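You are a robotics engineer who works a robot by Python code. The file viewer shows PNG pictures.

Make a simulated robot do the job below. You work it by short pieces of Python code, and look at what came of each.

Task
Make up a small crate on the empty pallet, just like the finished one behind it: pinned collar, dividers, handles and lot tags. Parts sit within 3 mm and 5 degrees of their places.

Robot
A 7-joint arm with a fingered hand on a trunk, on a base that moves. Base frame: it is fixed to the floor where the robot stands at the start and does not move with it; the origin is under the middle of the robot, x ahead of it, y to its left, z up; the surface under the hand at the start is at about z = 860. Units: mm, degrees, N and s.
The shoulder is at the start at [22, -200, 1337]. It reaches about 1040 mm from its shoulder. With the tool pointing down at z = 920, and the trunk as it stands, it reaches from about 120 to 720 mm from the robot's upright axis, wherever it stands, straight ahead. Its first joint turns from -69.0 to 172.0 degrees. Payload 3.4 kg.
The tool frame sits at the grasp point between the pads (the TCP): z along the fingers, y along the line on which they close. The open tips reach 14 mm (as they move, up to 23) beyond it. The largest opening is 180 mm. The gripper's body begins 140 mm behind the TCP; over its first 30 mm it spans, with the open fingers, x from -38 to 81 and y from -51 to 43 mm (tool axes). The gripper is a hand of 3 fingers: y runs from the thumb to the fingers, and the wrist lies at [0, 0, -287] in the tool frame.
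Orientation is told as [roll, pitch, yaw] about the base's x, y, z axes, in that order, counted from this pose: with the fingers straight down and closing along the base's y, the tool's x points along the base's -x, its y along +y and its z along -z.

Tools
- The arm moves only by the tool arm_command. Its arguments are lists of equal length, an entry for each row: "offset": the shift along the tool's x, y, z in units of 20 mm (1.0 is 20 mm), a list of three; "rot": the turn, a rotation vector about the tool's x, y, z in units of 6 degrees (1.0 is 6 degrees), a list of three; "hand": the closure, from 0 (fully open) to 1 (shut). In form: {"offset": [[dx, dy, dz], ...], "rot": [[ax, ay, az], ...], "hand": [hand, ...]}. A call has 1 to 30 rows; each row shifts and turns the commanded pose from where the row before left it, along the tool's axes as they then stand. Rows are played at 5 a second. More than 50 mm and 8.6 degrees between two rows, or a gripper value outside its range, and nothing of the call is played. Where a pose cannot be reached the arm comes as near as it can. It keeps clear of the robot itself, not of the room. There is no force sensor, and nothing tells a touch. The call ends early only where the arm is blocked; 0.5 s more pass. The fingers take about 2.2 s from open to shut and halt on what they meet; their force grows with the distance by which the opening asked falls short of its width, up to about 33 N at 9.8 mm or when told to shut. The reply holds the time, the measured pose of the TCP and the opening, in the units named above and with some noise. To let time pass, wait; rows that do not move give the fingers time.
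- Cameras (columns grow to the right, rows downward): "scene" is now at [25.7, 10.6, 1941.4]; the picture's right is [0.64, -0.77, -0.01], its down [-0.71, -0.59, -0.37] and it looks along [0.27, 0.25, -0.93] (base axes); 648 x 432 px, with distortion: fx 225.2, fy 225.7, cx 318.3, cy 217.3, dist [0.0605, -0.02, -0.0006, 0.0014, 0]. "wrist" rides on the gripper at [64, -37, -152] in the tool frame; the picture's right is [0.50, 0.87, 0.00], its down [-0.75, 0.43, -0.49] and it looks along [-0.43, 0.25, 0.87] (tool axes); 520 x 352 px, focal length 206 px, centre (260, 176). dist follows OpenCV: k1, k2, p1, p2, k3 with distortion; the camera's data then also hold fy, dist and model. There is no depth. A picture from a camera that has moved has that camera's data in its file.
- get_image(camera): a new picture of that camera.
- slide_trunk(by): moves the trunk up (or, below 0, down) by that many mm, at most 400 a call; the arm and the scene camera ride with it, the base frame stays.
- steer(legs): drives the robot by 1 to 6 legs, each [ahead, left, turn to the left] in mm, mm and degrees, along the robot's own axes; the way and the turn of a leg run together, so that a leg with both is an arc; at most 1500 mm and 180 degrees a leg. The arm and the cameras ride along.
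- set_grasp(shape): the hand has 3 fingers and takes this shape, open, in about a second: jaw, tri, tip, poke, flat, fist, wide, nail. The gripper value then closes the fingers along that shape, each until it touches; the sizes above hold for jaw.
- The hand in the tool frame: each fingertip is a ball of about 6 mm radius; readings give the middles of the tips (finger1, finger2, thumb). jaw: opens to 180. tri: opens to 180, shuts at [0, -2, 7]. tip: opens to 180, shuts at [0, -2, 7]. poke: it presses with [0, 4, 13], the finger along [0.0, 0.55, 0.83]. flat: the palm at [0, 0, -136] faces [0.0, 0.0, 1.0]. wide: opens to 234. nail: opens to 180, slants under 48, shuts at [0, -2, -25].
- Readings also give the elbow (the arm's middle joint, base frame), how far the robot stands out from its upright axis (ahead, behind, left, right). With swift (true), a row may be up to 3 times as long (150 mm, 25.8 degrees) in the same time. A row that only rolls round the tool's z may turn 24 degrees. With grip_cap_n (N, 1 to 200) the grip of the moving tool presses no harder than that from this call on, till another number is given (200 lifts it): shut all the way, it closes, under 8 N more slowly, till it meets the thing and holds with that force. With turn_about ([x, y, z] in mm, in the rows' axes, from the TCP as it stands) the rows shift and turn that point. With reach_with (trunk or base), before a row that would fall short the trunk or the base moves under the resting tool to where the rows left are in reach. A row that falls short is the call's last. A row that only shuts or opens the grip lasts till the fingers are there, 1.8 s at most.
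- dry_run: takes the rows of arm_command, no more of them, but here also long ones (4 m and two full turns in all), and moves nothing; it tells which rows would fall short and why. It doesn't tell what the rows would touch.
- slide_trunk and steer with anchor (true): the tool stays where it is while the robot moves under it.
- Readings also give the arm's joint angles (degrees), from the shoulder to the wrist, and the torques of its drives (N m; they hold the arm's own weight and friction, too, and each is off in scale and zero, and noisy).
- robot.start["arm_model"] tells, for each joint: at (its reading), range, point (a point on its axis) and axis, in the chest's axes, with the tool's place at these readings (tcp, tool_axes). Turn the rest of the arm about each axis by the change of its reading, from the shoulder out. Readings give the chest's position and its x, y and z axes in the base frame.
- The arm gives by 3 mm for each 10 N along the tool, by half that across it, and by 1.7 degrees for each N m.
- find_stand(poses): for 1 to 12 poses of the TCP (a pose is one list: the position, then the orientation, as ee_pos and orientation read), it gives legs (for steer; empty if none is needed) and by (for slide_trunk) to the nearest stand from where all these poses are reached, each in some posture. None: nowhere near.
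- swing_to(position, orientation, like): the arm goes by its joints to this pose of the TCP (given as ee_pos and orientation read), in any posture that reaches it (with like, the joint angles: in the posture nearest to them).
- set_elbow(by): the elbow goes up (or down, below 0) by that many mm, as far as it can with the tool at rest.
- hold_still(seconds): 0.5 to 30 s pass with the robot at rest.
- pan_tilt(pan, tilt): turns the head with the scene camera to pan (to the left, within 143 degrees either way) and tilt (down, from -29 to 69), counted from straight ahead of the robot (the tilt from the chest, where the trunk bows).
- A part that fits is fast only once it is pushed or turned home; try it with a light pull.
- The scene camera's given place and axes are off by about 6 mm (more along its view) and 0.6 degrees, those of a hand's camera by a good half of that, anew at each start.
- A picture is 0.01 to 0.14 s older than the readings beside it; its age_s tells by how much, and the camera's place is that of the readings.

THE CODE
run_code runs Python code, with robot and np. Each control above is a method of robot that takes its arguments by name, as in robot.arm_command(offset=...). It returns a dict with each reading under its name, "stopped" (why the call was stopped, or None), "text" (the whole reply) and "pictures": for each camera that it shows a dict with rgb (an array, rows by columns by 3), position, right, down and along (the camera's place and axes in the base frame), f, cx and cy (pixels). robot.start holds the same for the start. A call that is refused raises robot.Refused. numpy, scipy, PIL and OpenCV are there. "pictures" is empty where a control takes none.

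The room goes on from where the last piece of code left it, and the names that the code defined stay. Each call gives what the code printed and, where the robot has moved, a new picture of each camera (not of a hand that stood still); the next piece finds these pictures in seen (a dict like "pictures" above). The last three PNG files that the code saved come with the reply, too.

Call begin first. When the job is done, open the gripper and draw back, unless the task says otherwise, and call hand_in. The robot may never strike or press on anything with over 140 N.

Request:
begin()

```text
The code runs in /workdir/runs/start0.
t: 0.0
ee_pos: [489.9, -274.1, 1197.0]
orientation: [0.0, 0.0, 0.0]
grip_width: 179.8
shape: jaw
fingertips: [[83.2, 47.9, 7.0], [-82.4, 47.9, 6.7], [-0.2, -96.3, 6.9]]
joint angles: [112.4, 57.1, -96.8, 96.9, -77.4, 100.6, 130.2]
joint torques: [25.35, -3.85, 7.18, -1.1, 0.76, 0.2, 0.06]
elbow: [243.4, -506.5, 1424.4]
trunk travel left (down, up): [-442.0, 100.0]
robot x, y, heading: [2.5, -0.6, -0.1]
stands out: [584.0, 275.0, 267.0, 602.0]
chest position: [5.3, -18.1, 1335.6]
chest axes: [[1.0, 0.0002, -0.0089], [-0.0001, 0.9999, 0.0145], [0.0089, -0.0145, 0.9999]]
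head pan, tilt: [40.1, 68.7]
at 0 s; pictures: scene, wrist
```

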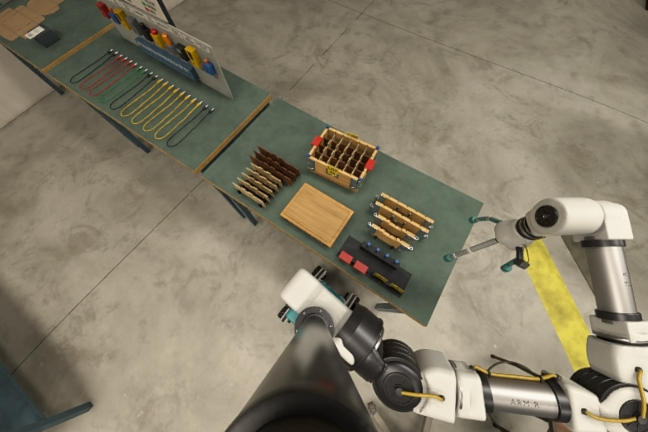

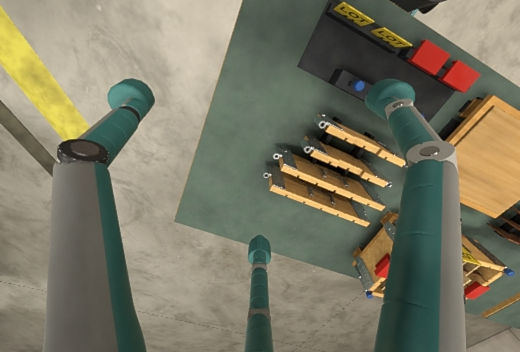

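```python
from PIL import Image
import cv2, json
print({k:v for k,v in robot.start.items() if k not in('pictures',)})
for k,p in robot.start['pictures'].items():
    print(k,{a:b for a,b in p.items() if a!='rgb'})
im=robot.start['pictures']['scene']['rgb']
Image.fromarray(im[100:320,200:490]).resize((1450,1100),Image.BICUBIC).save('a.png')
im=robot.start['pictures']['wrist']['rgb']
Image.fromarray(im).resize((1560,1056),Image.BICUBIC).save('b.png')
```

```text
{'stopped': None, 'text': 't: 0.0\nee_pos: [489.9, -274.1, 1197.0]\norientation: [0.0, 0.0, 0.0]\ngrip_width: 179.8\nshape: jaw\nfingertips: [[83.2, 47.9, 7.0], [-82.4, 47.9, 6.7], [-0.2, -96.3, 6.9]]\njoint angles: [112.4, 57.1, -96.8, 96.9, -77.4, 100.6, 130.2]\njoint torques: [25.35, -3.85, 7.18, -1.1, 0.76, 0.2, 0.06]\nelbow: [243.4, -506.5, 1424.4]\ntrunk travel left (down, up): [-442.0, 100.0]\nrobot x, y, heading: [2.5, -0.6, -0.1]\nstands out: [584.0, 275.0, 267.0, 602.0]\nchest position: [5.3, -18.1, 1335.6]\nchest axes: [[1.0, 0.0002, -0.0089], [-0.0001, 0.9999, 0.0145], [0.0089, -0.0145, 0.9999]]\nhead pan, tilt: [40.1, 68.7]', 't': 0.0, 'ee_pos': [489.9, -274.1, 1197.0], 'orientation': [0.0, 0.0, 0.0], 'grip_width': 179.8, 'shape': 'jaw', 'fingertips': [[83.2, 47.9, 7.0], [-82.4, 47.9, 6.7], [-0.2, -96.3, 6.9]], 'joint angles': [112.4, 57.1, -96.8, 96.9, -77.4, 100.6, 130.2], 'joint torques': [25.35, -3.85, 7.18, -1.1, 0.76, 0.2, 0.06], 'elbow': [243.4, -506.5, 1424.4], 'trunk travel left (down, up)': [-442.0, 100.0], 'robot x, y, heading': [2.5, -0.6, -0.1], 'stands out': [584.0, 275.0, 267.0, 602.0], 'chest position': [5.3, -18.1, 1335.6], 'chest axes': [[1.0, 0.0002, -0.0089], [-0.0001, 0.9999, 0.0145], [0.0089, -0.0145, 0.9999]], 'head pan, tilt': [40.1, 68.7], 'arm_model': {'at': [112.39, 57.06, -96.84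, 96.86, -77.39, 100.6, 130.18], 'range': [[-66.0, 170.0], [-23.0, 147.0], [-147.0, 147.0], [2.0, 144.0], [-164.0, 164.0], [-115.0, 115.0], [-172.0, 172.0]], 'point': [[15.7, -106.8, 2.3], [15.7, -181.8, 3.4], [73.7, -278.3, 28.9], [235.1, -486.1, 94.9], [339.4, -438.1, 122.5], [477.6, -233.1, 162.7], [478.3, -234.6, 107.7]], 'axis': [[-0.0001, -0.9999, 0.0145], [0.3839, -0.0134, -0.9233], [0.502, -0.8362, 0.2209], [-0.2889, 0.0786, 0.9541], [0.7494, 0.6388, 0.1743], [-0.6445, 0.7641, -0.0293], [0.0115, -0.0286, -0.9995]], 'slides': [False, False, False, False, False, False, False], 'tcp': [480.9, -241.3, -124.4], 'tool_axes': [[-0.9999, 0.0006, -0.0115], [0.0009, 0.9996, -0.0286], [0.0115, -0.0286, -0.9995]]}}
scene {'position': array([  25.7,   10.6, 1941.4]), 'right': array([ 0.6438, -0.7651, -0.0131]), 'down': array([-0.7141, -0.5945, -0.3695]), 'along': array([ 0.2749,  0.2472, -0.9291]), 'f': 225.2, 'cx': 318.3, 'cy': 217.3, 'fy': 225.7, 'dist': array([ 0.0605, -0.02  , -0.0006,  0.0014,  0.    ]), 'model': 'radial', 'age_s': 0.028}
wrist {'position': array([ 426. , -310.2, 1350.8]), 'right': array([-0.4981,  0.8672,  0.0018]), 'down': array([0.7559, 0.4332, 0.491 ]), 'along': array([ 0.425 ,  0.2458, -0.8712]), 'f': 205.9, 'cx': 260.0, 'cy': 176.0, 'age_s': 0.026}
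at 0 s; pictures: a.png, b.png
```

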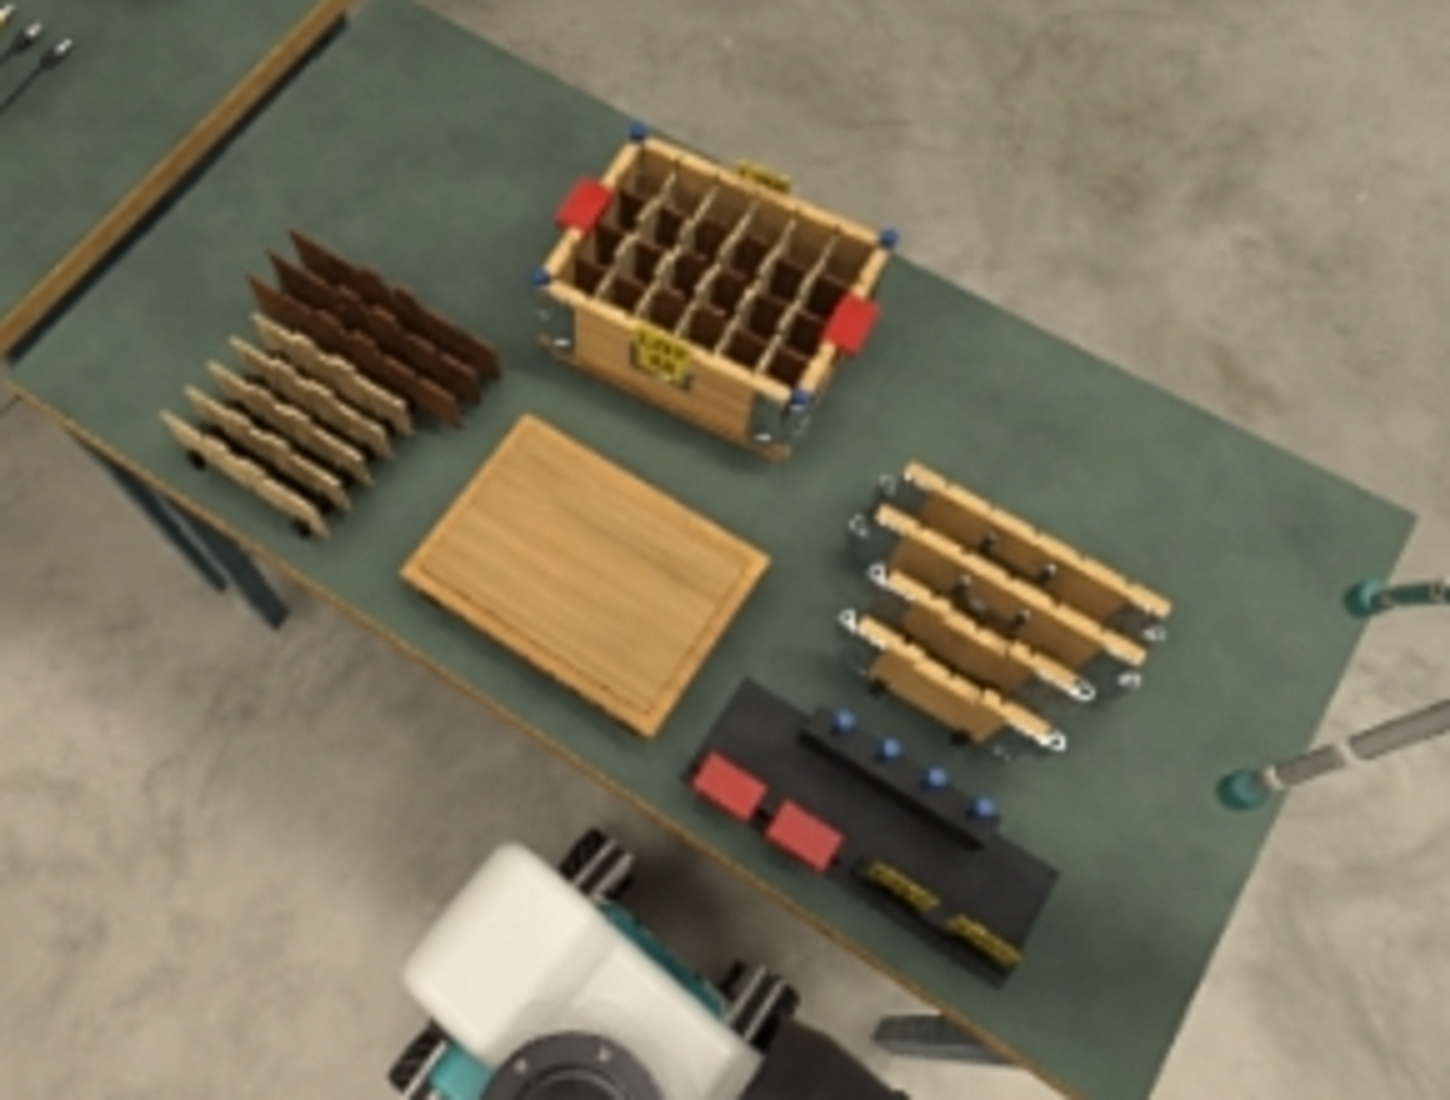

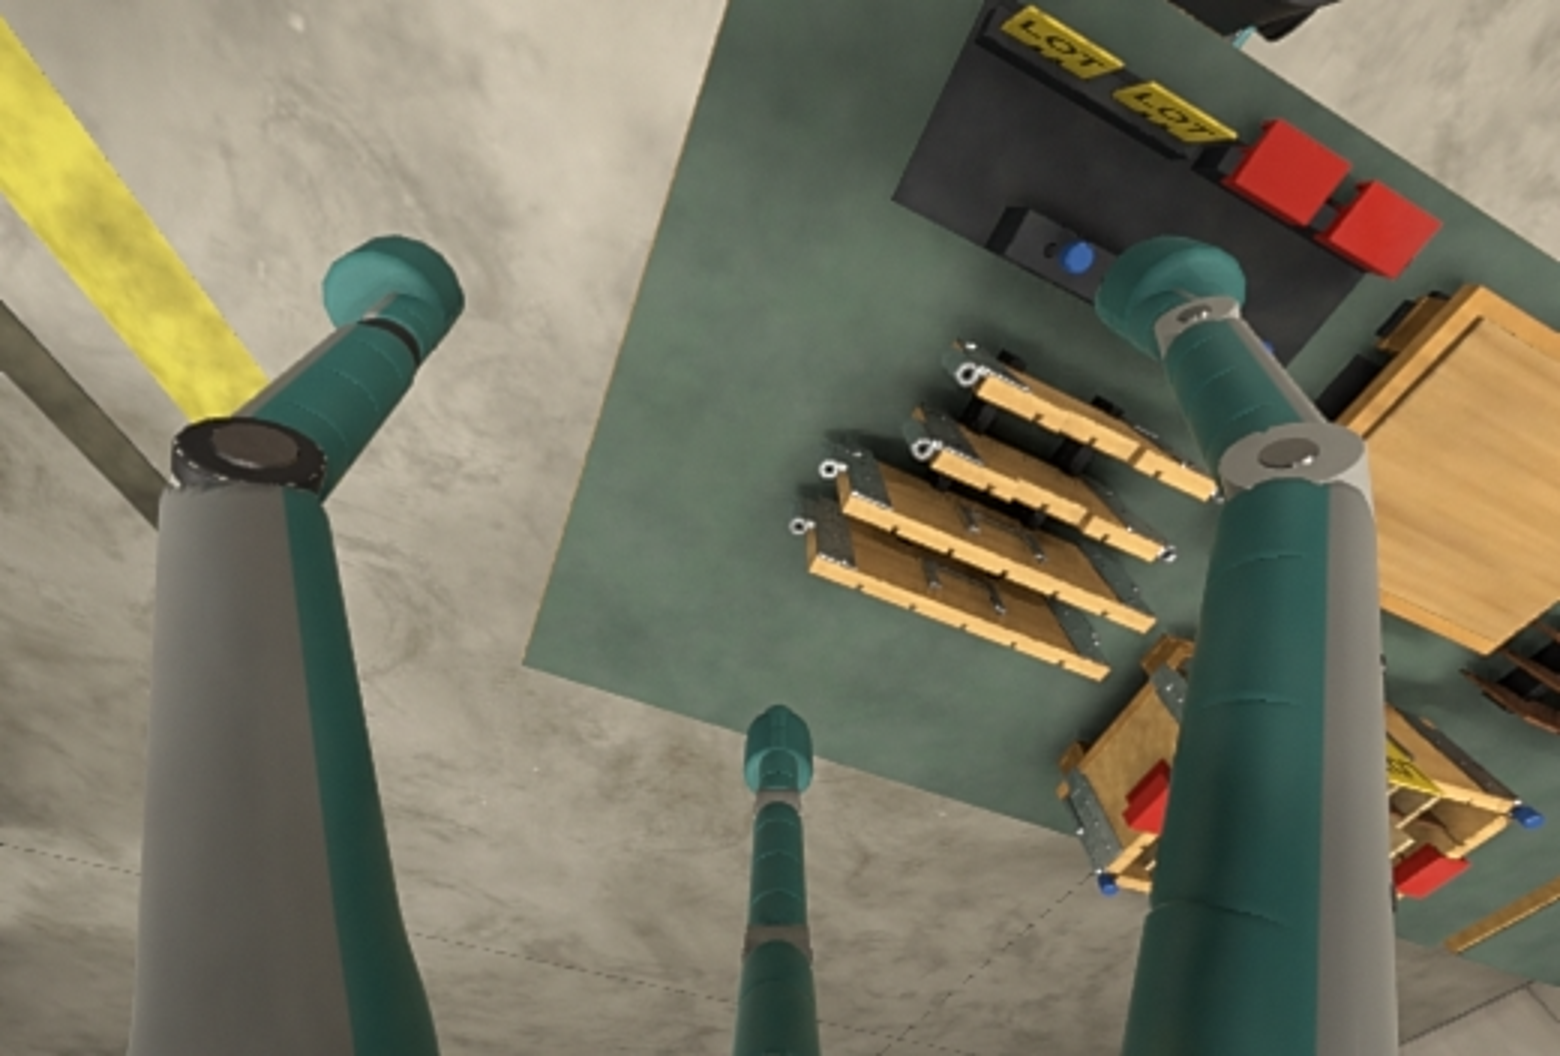

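```python
import time, pickle
from scipy.spatial.transform import Rotation as Rot
from scipy.optimize import least_squares
from PIL import ImageDraw
np.set_printoptions(precision=1,suppress=True,linewidth=150)
R0=np.diag([-1.,1,-1])
def o2R(o): return Rot.from_euler('xyz',o,degrees=True).as_matrix()@R0
def R2o(R): return Rot.from_matrix(R@R0).as_euler('xyz',degrees=True)
def camR(p): return np.array([p['right'],p['down'],p['along']]).T
def Kd(p):
    K=np.array([[p['f'],0,p['cx']],[0,p.get('fy',p['f']),p['cy']],[0,0,1.]])
    return K,np.array(p.get('dist',np.zeros(5)),float)
def ray(p,uv):
    K,d=Kd(p)
    n=cv2.undistortPoints(np.array(uv,float).reshape(-1,1,2),K,d).reshape(-1,2)
    v=np.c_[n,np.ones(len(n))]@camR(p).T
    v/=np.linalg.norm(v,axis=1,keepdims=True)
    return v
def bp(p,uv,z):
    v=ray(p,uv); o=np.array(p['position'])
    return (o+v*((z-o[2])/v[:,2:3])).squeeze()
def proj(p,X):
    X=np.array(X,float).reshape(-1,3)
    c=(X-np.array(p['position']))@camR(p)
    K,d=Kd(p)
    if not d.any():
        return (c[:,:2]/c[:,2:3]*[K[0,0],K[1,1]]+K[:2,2])
    return cv2.projectPoints(c,np.zeros(3),np.zeros(3),K,d)[0].reshape(-1,2)
def tri(obs):
    A=np.zeros((3,3));b=np.zeros(3)
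    for p,uv in obs:
        v=ray(p,uv)[0];M=np.eye(3)-np.outer(v,v);A+=M;b+=M@np.array(p['position'])
    X=np.linalg.solve(A,b)
    return X,[float(np.round(np.linalg.norm(proj(p,X)[0]-uv),2)) for p,uv in obs]
S0=robot.start['pictures']['scene'];W0=robot.start['pictures']['wrist']
def a2(u,v): return (200+(u+.5)/5-.5,100+(v+.5)/5-.5)
for n,uv,z in [('pal',(527,414),890),('pal',(770,560),890),('pal',(651,736),890),('pal',(402,573),890),
  ('pin',(637,131),1000),('pin',(889,238),1000),('pin',(800,398),1000),('pin',(541,277),1000),
  ('table',(1416,517),860),('table',(10,365),860),('table',(1080,1095),860),
  ('wall',(910,468),970),('wall',(1170,608),970),('wall',(848,618),970),('wall',(1056,741),970),
  ('pins',(845,720),920),('pins',(984,807),920),('handle',(730,787),900),('handle',(805,835),900),('tag',(905,885),910),('tag',(985,938),910),
  ('div',(292,232),950),('div',(497,350),950),('div',(162,412),950),('div',(325,515),950)]:
    print(n,bp(S0,a2(*uv),z))
print(tri([(S0,a2(984,807)),(W0,(1076/3,257/3))]))
print(tri([(S0,a2(889,238)),(W0,(1107/3,884/3))]))
print(tri([(S0,a2(1416,517)),(W0,(524/3,663/3))]))
print(tri([(S0,a2(1056,741)),(W0,(967/3,373/3))]))
print(tri([(S0,a2(651,736)),(W0,(1478/3,286/3))]))
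```

```text
pal [444.6 474.1 890. ]
pal [474.6 173.1 890. ]
pal [256.3 151.  890. ]
pal [225.6 450.1 890. ]
pin [ 731.8  560.9 1000. ]
pin [ 786.   276.5 1000. ]
pin [ 580.5  235.2 1000. ]
pin [ 527.8  518.4 1000. ]
table [ 942. -296.  860.]
table [134.  969.4 860. ]
table [ 255.3 -322.5  860. ]
wall [602.3 115.6 970. ]
wall [ 631.  -142.5  970. ]
wall [439.6  71.9 970. ]
wall [ 460.8 -130.4  970. ]
pins [376.8  19.1 920. ]
pins [ 390.6 -121.1  920. ]
handle [263.6  63.4 900. ]
handle [272.6 -15.1 900. ]
tag [ 291.6 -107.1  910. ]
tag [ 298.9 -183.8  910. ]
div [426.4 789.5 950. ]
div [457.5 521.2 950. ]
div [186.8 731.3 950. ]
div [210.5 524.7 950. ]
(array([ 377.1, -124.4,  937.7]), [2.11, 5.1])
(array([795.4, 279.9, 987.9]), [0.07, 0.13])
(array([1016.6, -322.2,  778.2]), [1.08, 1.39])
(array([ 467.7, -139. ,  938. ]), [1.82, 4.06])
(array([247.3, 144.7, 900.2]), [1.75, 4.18])
at 0 s; pictures: none, as the robot has not moved
```

```python
LOG=[]; ST={'last':robot.start,'hand':0.0}
def upd(r):
    if 'ee_pos' in r: ST['last']=r
    if r.get('stopped'): print('STOPPED:',r['stopped'])
    return r
def pose():
    r=ST['last']; return np.array(r['ee_pos'],float),o2R(r['orientation'])
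def snap(cam='wrist',tag=None):
    r=robot.get_image(camera=cam); upd(r)
    p=dict(r['pictures'][cam]); p['read']={k:v for k,v in r.items() if k not in('pictures','text')}; p['tag']=tag; p['cam']=cam
    LOG.append(p); p['id']=len(LOG)-1
    return p
def show(p,name,box=None,s=3,pts=None,lines=None,grid=True,gamma=1.0):
    im=p['rgb'] if isinstance(p,dict) else p
    if gamma!=1: im=(255*(im/255.)**gamma).astype(np.uint8)
    h,w=im.shape[:2]
    x0,y0,x1,y1=box if box else (0,0,w,h)
    x0=max(0,int(x0));y0=max(0,int(y0));x1=min(w,int(x1));y1=min(h,int(y1))
    I=Image.fromarray(im[y0:y1,x0:x1]).resize((int((x1-x0)*s),int((y1-y0)*s)),Image.BICUBIC)
    d=ImageDraw.Draw(I)
    T=lambda uv:((uv[0]-x0+.5)*s,(uv[1]-y0+.5)*s)
    if grid:
        st=10 if s>=5 else 20
        for u in range((x0//st+1)*st,x1,st):
            a=T((u,0))[0]; d.line([(a,0),(a,6)],fill=(255,255,0)); d.text((a-8,7),str(u),fill=(255,255,0))
        for v in range((y0//st+1)*st,y1,st):
            a=T((0,v))[1]; d.line([(0,a),(6,a)],fill=(255,255,0)); d.text((8,a-5),str(v),fill=(255,255,0))
    if pts is not None:
        for q in pts:
            a,b=T(q); d.ellipse([a-2,b-2,a+2,b+2],fill=(255,0,255))
    if lines is not None:
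        for L in lines:
            d.line([T(q) for q in L],fill=(0,255,255))
    if name: I.save(name)
    return I
def montage(ims,name,cols=2):
    w=max(i.size[0] for i in ims);h=max(i.size[1] for i in ims)
    rows=(len(ims)+cols-1)//cols
    M=Image.new('RGB',(w*cols,h*rows))
    for k,i in enumerate(ims): M.paste(i,((k%cols)*w,(k//cols)*h))
    M.save(name)
def grip(h,cap=None,n=1):
    kw={} if cap is None else {'grip_cap_n':cap}
    ST['hand']=h
    return upd(robot.arm_command(offset=[[0,0,0]]*n,rot=[[0,0,0]]*n,hand=[h]*n,**kw))
r=upd(robot.pan_tilt(pan=-30,tilt=50))
ims=[];ims2=[]
for h in [0,0.5,0.8,1.0]:
    r=grip(h,n=2); print(h,r['grip_width'],r['fingertips'],r['ee_pos'],r['t'])
    p=snap('wrist'); ims.append(show(p,None,s=1.5,grid=False))
    p=snap('scene'); c=proj(p,pose()[0]+[0,0,60])[0]; ims2.append(show(p,None,box=(c[0]-60,c[1]-60,c[0]+60,c[1]+50),s=5,grid=False))
montage(ims,'a.png');montage(ims2,'b.png')
print(r['text'])
```

```text
0 179.8 [[83.2, 47.9, 7.0], [-82.4, 47.9, 6.7], [-0.2, -96.3, 6.9]] [490.4, -258.4, 1201.6] 2.8
0.5 89.4 [[43.4, 26.1, 6.8], [-44.2, 26.3, 6.8], [0.6, -51.0, 7.0]] [488.4, -281.4, 1196.4] 5.8
0.8 35.5 [[21.6, 11.6, 6.5], [-21.2, 12.3, 7.3], [0.3, -24.0, 6.3]] [487.9, -273.3, 1200.7] 8.6
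1.0 0.0 [[2.4, 3.8, 6.0], [-3.1, 4.2, 6.3], [-0.2, 0.1, 5.8]] [487.8, -273.4, 1200.6] 10.6
t: 10.6
ee_pos: [487.8, -273.4, 1200.6]
orientation: [0.1, 0.2, 0.1]
grip_width: 0.0
shape: jaw
fingertips: [[2.4, 3.8, 6.0], [-3.1, 4.2, 6.3], [-0.2, 0.1, 5.8]]
joint angles: [112.2, 58.4, -96.7, 96.8, -77.4, 100.6, 128.9]
joint torques: [24.56, -4.83, 7.07, -0.81, 0.64, 0.05, -0.01]
elbow: [235.1, -513.1, 1418.5]
joints allow a turn about the tool's z of: [40.0, -300.0]
trunk travel left (down, up): [-442.0, 100.0]
robot x, y, heading: [-0.6, -1.0, -0.3]
stands out: [581.0, 274.0, 266.0, 594.0]
chest position: [5.9, -6.1, 1336.4]
chest axes: [[1.0, 0.0002, -0.0083], [-0.0001, 1.0, 0.0051], [0.0083, -0.0051, 1.0]]
head pan, tilt: [-30.0, 50.0]
at 11 s; pictures: scene, wrist, a.png, b.png
```

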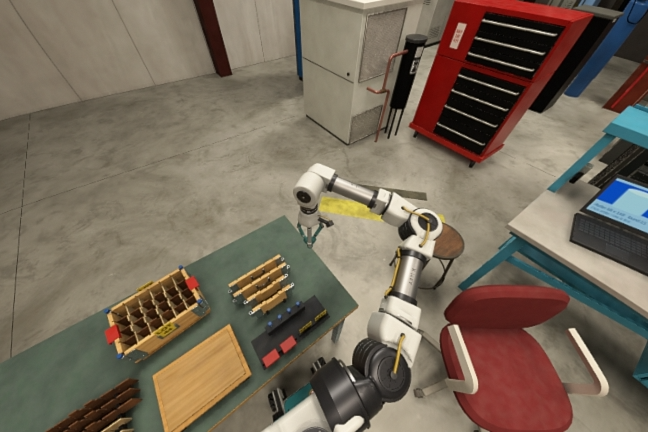

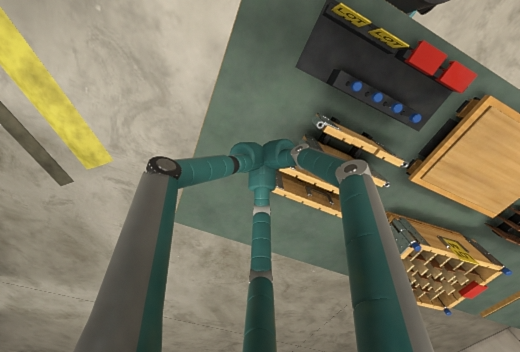

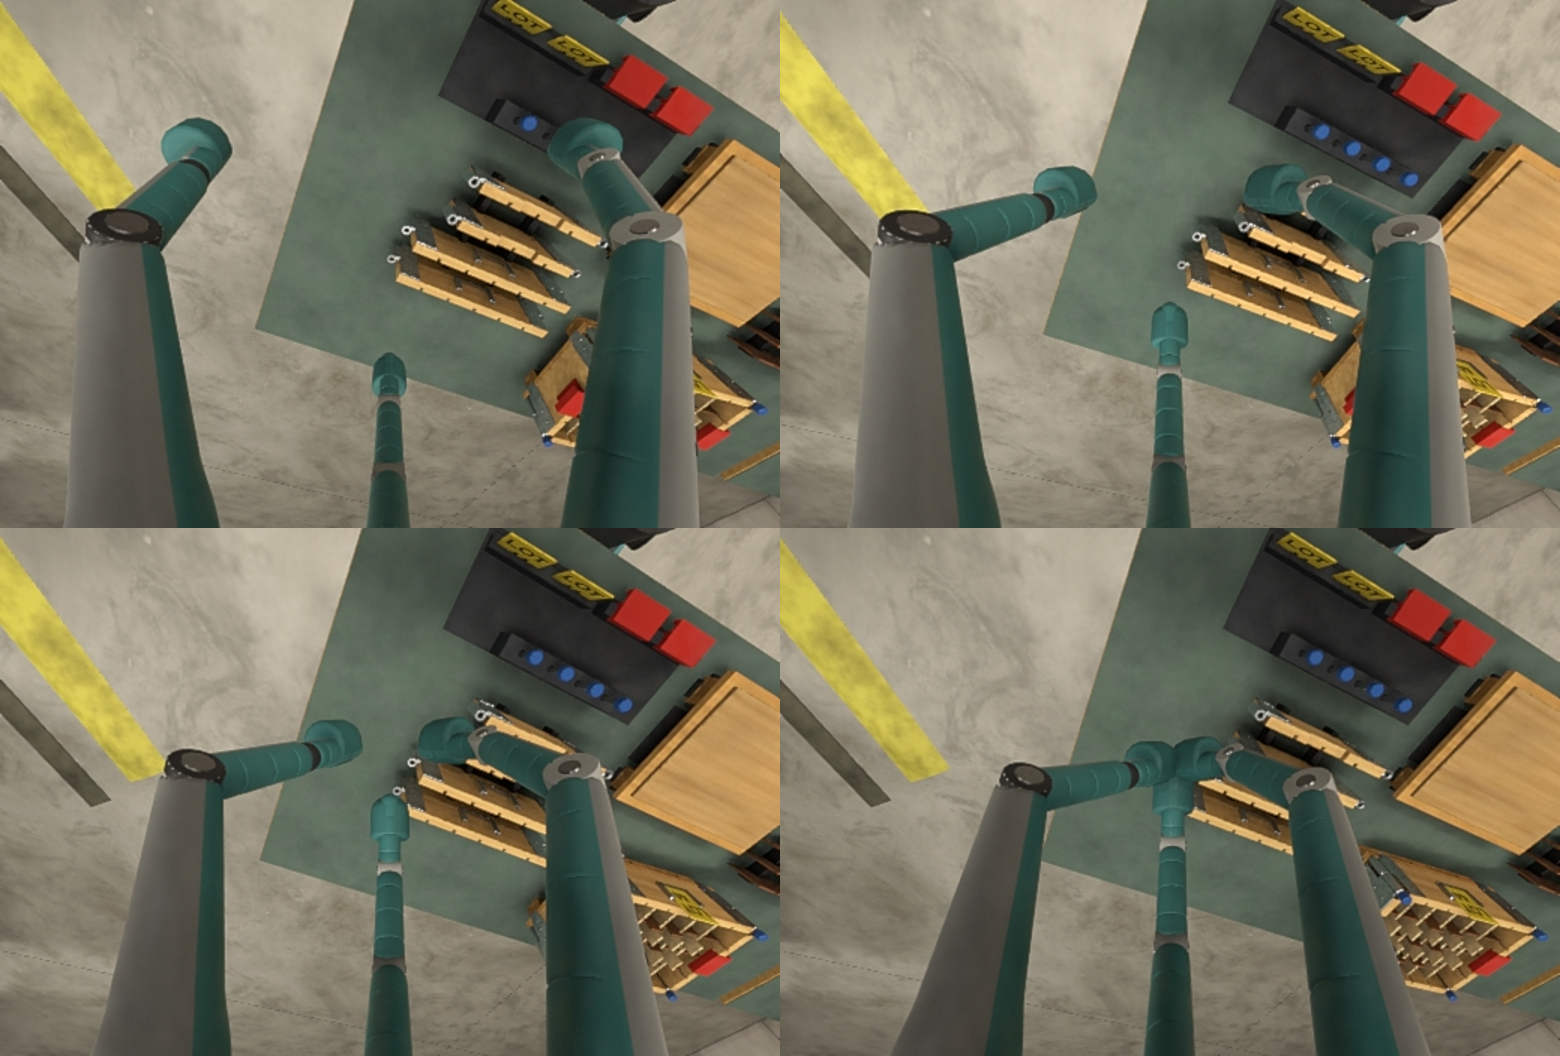

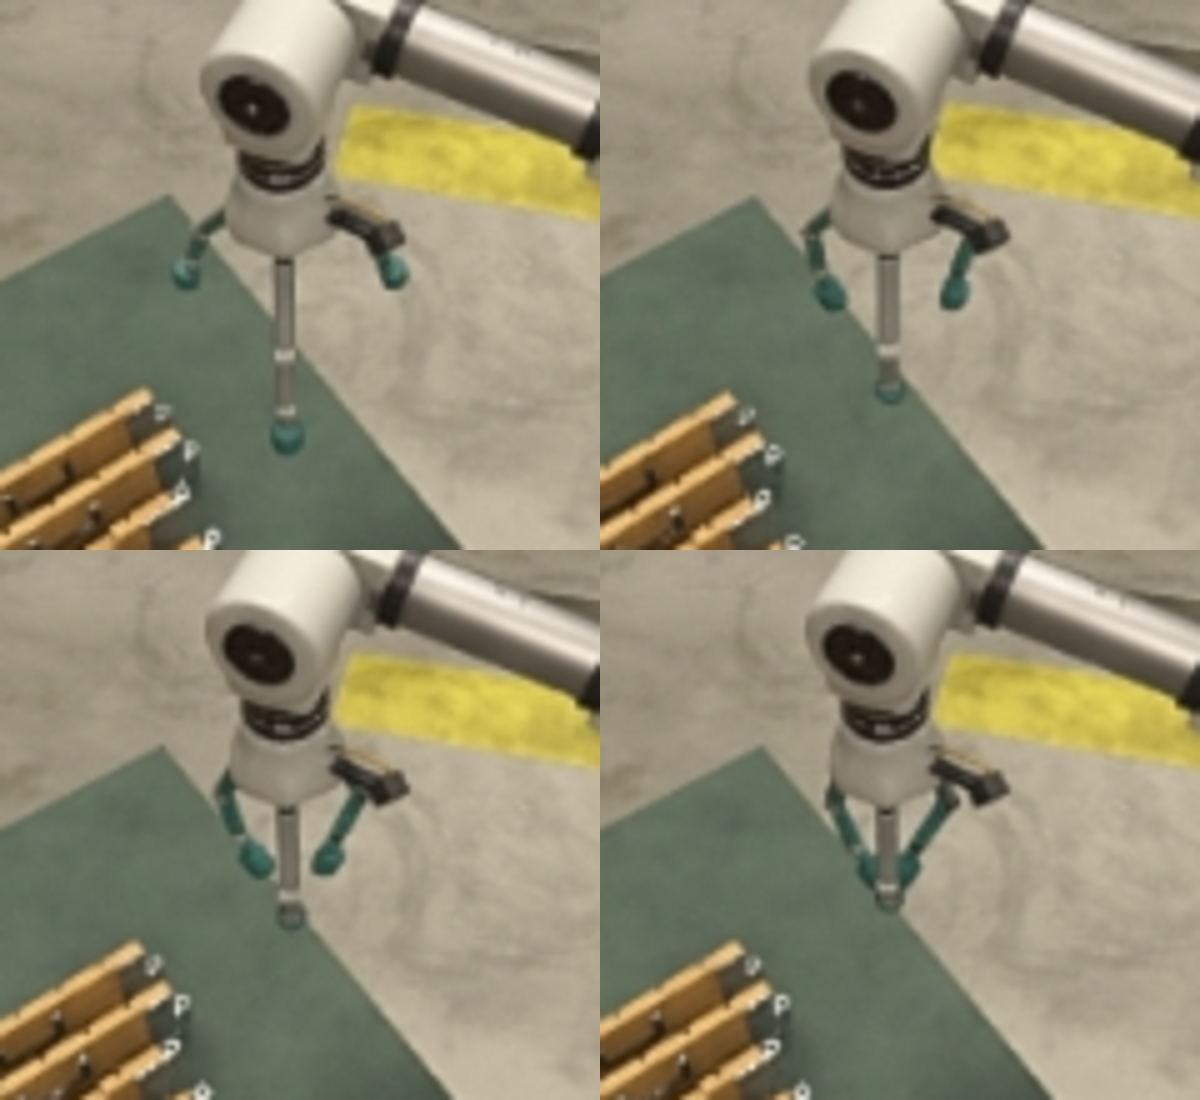

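```python
for i in range(12):
    r=upd(robot.hold_still(seconds=0.5))
    print(r['t'],r['ee_pos'],r['orientation'],r['chest position'],r['robot x, y, heading'],r['joint torques'])
for i in range(4):
    p=snap('wrist'); print(p['read']['t'],p['read']['ee_pos'],p['read']['orientation'],p['position'],np.round(p['along'],4).tolist(),p['age_s'])
```

```text
11.1 [487.8, -273.4, 1200.6] [0.1, 0.2, 0.1] [5.9, -6.1, 1336.4] [-0.6, -1.0, -0.3] [24.53, -4.01, 6.89, -0.61, 0.61, 0.01, 0.05]
11.6 [487.8, -273.4, 1200.6] [0.1, 0.2, 0.1] [5.9, -6.1, 1336.4] [-0.6, -1.0, -0.3] [24.5, -3.84, 6.99, -0.83, 0.7, 0.05, 0.05]
12.1 [487.8, -273.4, 1200.6] [0.1, 0.2, 0.1] [5.9, -6.1, 1336.4] [-0.6, -1.0, -0.3] [25.08, -3.94, 7.19, -1.05, 0.69, 0.01, 0.02]
12.6 [487.8, -273.5, 1200.6] [0.1, 0.2, 0.1] [5.9, -6.1, 1336.4] [-0.6, -1.1, -0.3] [24.66, -4.1, 6.93, -0.8, 0.67, 0.06, 0.05]
13.1 [487.8, -273.5, 1200.6] [0.1, 0.2, 0.1] [5.9, -6.1, 1336.4] [-0.6, -1.0, -0.3] [25.03, -4.31, 7.17, -0.81, 0.66, 0.0, 0.04]
13.6 [487.8, -273.4, 1200.6] [0.1, 0.2, 0.1] [5.9, -6.1, 1336.4] [-0.6, -1.0, -0.3] [24.7, -4.14, 7.13, -0.8, 0.64, 0.07, 0.02]
14.1 [487.8, -273.4, 1200.6] [0.1, 0.2, 0.1] [5.9, -6.1, 1336.4] [-0.6, -1.0, -0.3] [24.59, -4.45, 7.13, -0.83, 0.67, 0.04, 0.04]
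14.6 [487.8, -273.4, 1200.6] [0.1, 0.2, 0.1] [5.9, -6.1, 1336.4] [-0.6, -1.0, -0.3] [24.71, -3.95, 7.38, -0.85, 0.63, 0.07, 0.02]
15.1 [487.8, -273.4, 1200.6] [0.1, 0.2, 0.1] [5.9, -6.1, 1336.4] [-0.6, -1.0, -0.3] [24.84, -4.14, 6.82, -0.6, 0.59, 0.05, 0.02]
15.7 [487.8, -273.4, 1200.6] [0.1, 0.2, 0.1] [5.9, -6.1, 1336.4] [-0.6, -1.0, -0.3] [24.51, -4.04, 7.15, -0.91, 0.67, 0.06, 0.02]
16.2 [487.8, -273.4, 1200.6] [0.1, 0.2, 0.1] [5.9, -6.1, 1336.4] [-0.6, -1.0, -0.3] [24.5, -4.48, 6.87, -0.49, 0.61, -0.02, 0.11]
16.7 [487.8, -273.4, 1200.6] [0.1, 0.2, 0.1] [5.9, -6.1, 1336.4] [-0.6, -1.0, -0.3] [24.53, -4.24, 7.23, -0.8, 0.64, -0.01, 0.04]
Traceback (most recent call last):
  File "code4", line 6, in <module>
    p=snap('wrist'); print(p['read']['t'],p['read']['ee_pos'],p['read']['orientation'],p['position'],np.round(p['along'],4).tolist(),p['age_s'])
                           ~~~~~~~~~^^^^^
KeyError: 't'
at 17 s; pictures: scene, wrist
```

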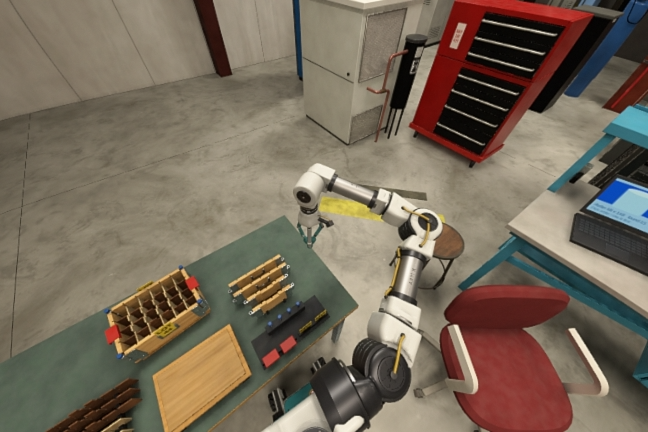

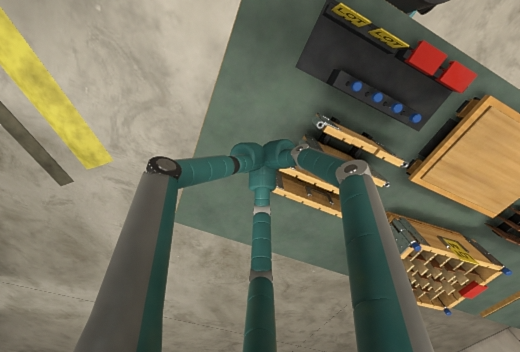

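```python
print(robot.get_image(camera='wrist')['text'])
def snap(cam='wrist',tag=None):
    r=robot.get_image(camera=cam)
    p=dict(r['pictures'][cam]); p['read']={k:v for k,v in ST['last'].items() if k not in('pictures','text')}; p['tag']=tag; p['cam']=cam
    LOG.append(p); p['id']=len(LOG)-1
    return p
def rows_to(p0,Ra,p1,Rb,step=25,rstep=6,n=None,ease=True):
    rv=Rot.from_matrix(Ra.T@Rb).as_rotvec()
    ang=np.degrees(np.linalg.norm(rv)); dist=np.linalg.norm(p1-p0)
    if n is None: n=max(1,int(np.ceil(max(dist/step,ang/rstep))))
    w=np.ones(n)
    if ease and n>=3: w=np.r_[0.3,0.7,np.ones(n-1),0.7,0.3]
    w=w/w.sum(); s=np.r_[0,np.cumsum(w)]
    off=[];rot=[]
    for i in range(len(w)):
        Ri=Ra@Rot.from_rotvec(rv*s[i]).as_matrix()
        off.append((Ri.T@((p1-p0)*w[i])/20).tolist()); rot.append((np.degrees(rv*w[i])/6).tolist())
    return off,rot
def play(off,rot,hand=None,**kw):
    h=ST['hand'] if hand is None else hand
    ST['hand']=h
    r=None
    for i in range(0,len(off),30):
        r=upd(robot.arm_command(offset=off[i:i+30],rot=rot[i:i+30],hand=[h]*len(off[i:i+30]),**kw))
        if r.get('stopped'): break
    return r
def err(p1,Rb):
    p,R=pose(); return p1-p,np.degrees(Rot.from_matrix(Rb@R.T).as_rotvec())
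def move(p1,o=None,step=25,rstep=6,hand=None,fix=0,verbose=True,**kw):
    p0,Ra=pose(); p1=np.array(p1,float)
    Rb=Ra if o is None else (np.array(o) if np.ndim(o)==2 else o2R(o))
    r=play(*rows_to(p0,Ra,p1,Rb,step,rstep),hand=hand,**kw)
    for k in range(fix):
        e,ea=err(p1,Rb)
        if r.get('stopped') or (np.abs(e).max()<0.25 and np.abs(ea).max()<0.15): break
        p0,Ra=pose(); r=play(*rows_to(p0,Ra,p1,Rb,step,rstep))
    if verbose:
        e,ea=err(p1,Rb); print('t',r['t'],'at',r['ee_pos'],r['orientation'],'err',np.round(e,1),np.round(ea,1))
    return r
def dry(p1,o):
    p0,Ra=pose(); Rb=np.array(o) if np.ndim(o)==2 else o2R(o)
    off,rot=rows_to(p0,Ra,np.array(p1,float),Rb,n=10,ease=False)
    return robot.dry_run(offset=off,rot=rot,hand=[ST['hand']]*len(off))['text']
print(dry([480,-20,1100],[0,0,95]))
r=move([480,-20,1150],[0,0,95])
for i in range(4):
    r=upd(robot.hold_still(seconds=0.5)); print(r['t'],r['ee_pos'],r['orientation'],r['chest position'],r['robot x, y, heading'])
print(r['text'])
```

```text
taken
every row is in reach
fingertips at the last pose, as now bent (base frame): [[476.0, -24.0, 1091.0], [476.0, -18.0, 1091.0], [481.0, -20.0, 1093.0]]
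t 21.5 at [479.7, -19.1, 1147.7] [0.2, 0.2, 94.7] err [ 0.3 -0.9  2.3] [ 0.2 -0.2  0.3]
22.0 [480.7, -19.1, 1148.8] [0.2, 0.2, 94.7] [5.7, -2.7, 1336.3] [-0.6, -1.1, -0.3]
22.5 [480.7, -19.0, 1148.7] [0.2, 0.2, 94.7] [5.7, -2.7, 1336.3] [-0.6, -1.0, -0.3]
23.0 [480.7, -19.0, 1148.8] [0.2, 0.2, 94.7] [5.7, -2.7, 1336.3] [-0.6, -1.0, -0.3]
23.6 [480.7, -18.9, 1148.8] [0.2, 0.2, 94.7] [5.7, -2.7, 1336.3] [-0.6, -1.0, -0.3]
t: 23.6
ee_pos: [480.7, -18.9, 1148.8]
orientation: [0.2, 0.2, 94.7]
grip_width: 0.0
shape: jaw
fingertips: [[2.3, 4.8, 6.9], [-2.9, 5.0, 6.9], [0.1, -0.1, 5.3]]
joint angles: [102.7, 28.2, -91.9, 94.6, -79.0, 93.4, 61.9]
joint torques: [30.17, -0.02, 7.21, -0.72, 0.58, 0.04, 0.01]
elbow: [366.1, -358.7, 1411.8]
trunk travel left (down, up): [-442.0, 100.0]
robot x, y, heading: [-0.6, -1.0, -0.3]
stands out: [590.0, 274.0, 267.0, 428.0]
chest position: [5.7, -2.7, 1336.3]
chest axes: [[1.0, 0.0001, -0.0087], [-0.0001, 1.0, 0.0031], [0.0087, -0.0031, 1.0]]
head pan, tilt: [-30.0, 50.0]
at 24 s; pictures: scene, wrist
```

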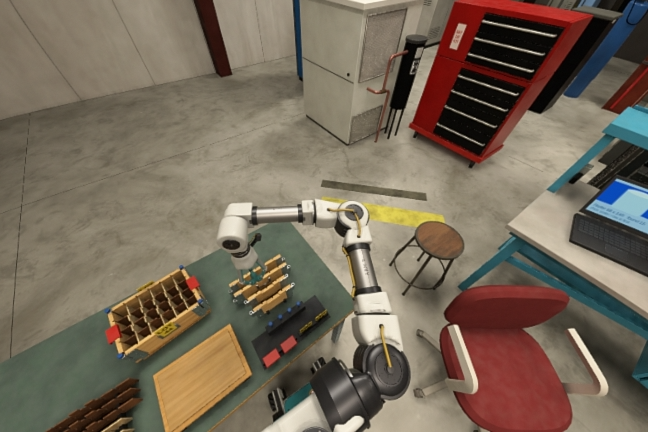

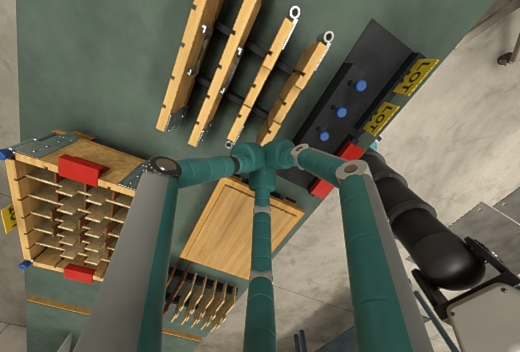

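```python
def settle(s=0.6):
    return upd(robot.hold_still(seconds=s))
CAMT=np.array([64,-37,-152.])
def look(p1,o,tag=None,hand=None,**kw):
    move(p1,o,hand=hand,verbose=False,**kw); r=settle(0.8); p=snap('wrist',tag)
    print(p['id'],tag,r['ee_pos'],r['orientation'])
    return p
grip(0)
p1=look([500,-10,1040],[0,0,95],'walls')
p2=look([500,-10,1040],[0,0,150],'walls')
p3=look([500,-10,1040],[0,0,210],'walls')
show(p1,'a.png');show(p2,'b.png');show(p3,'c.png')
```

```text
9 walls [502.1, -10.5, 1039.7] [-0.4, 0.0, 95.1]
10 walls [498.3, -11.1, 1039.3] [0.0, -0.2, 150.3]
11 walls [499.9, -8.9, 1039.1] [-0.1, 0.1, -150.4]
at 35 s; pictures: scene, wrist, a.png, b.png, c.png
```

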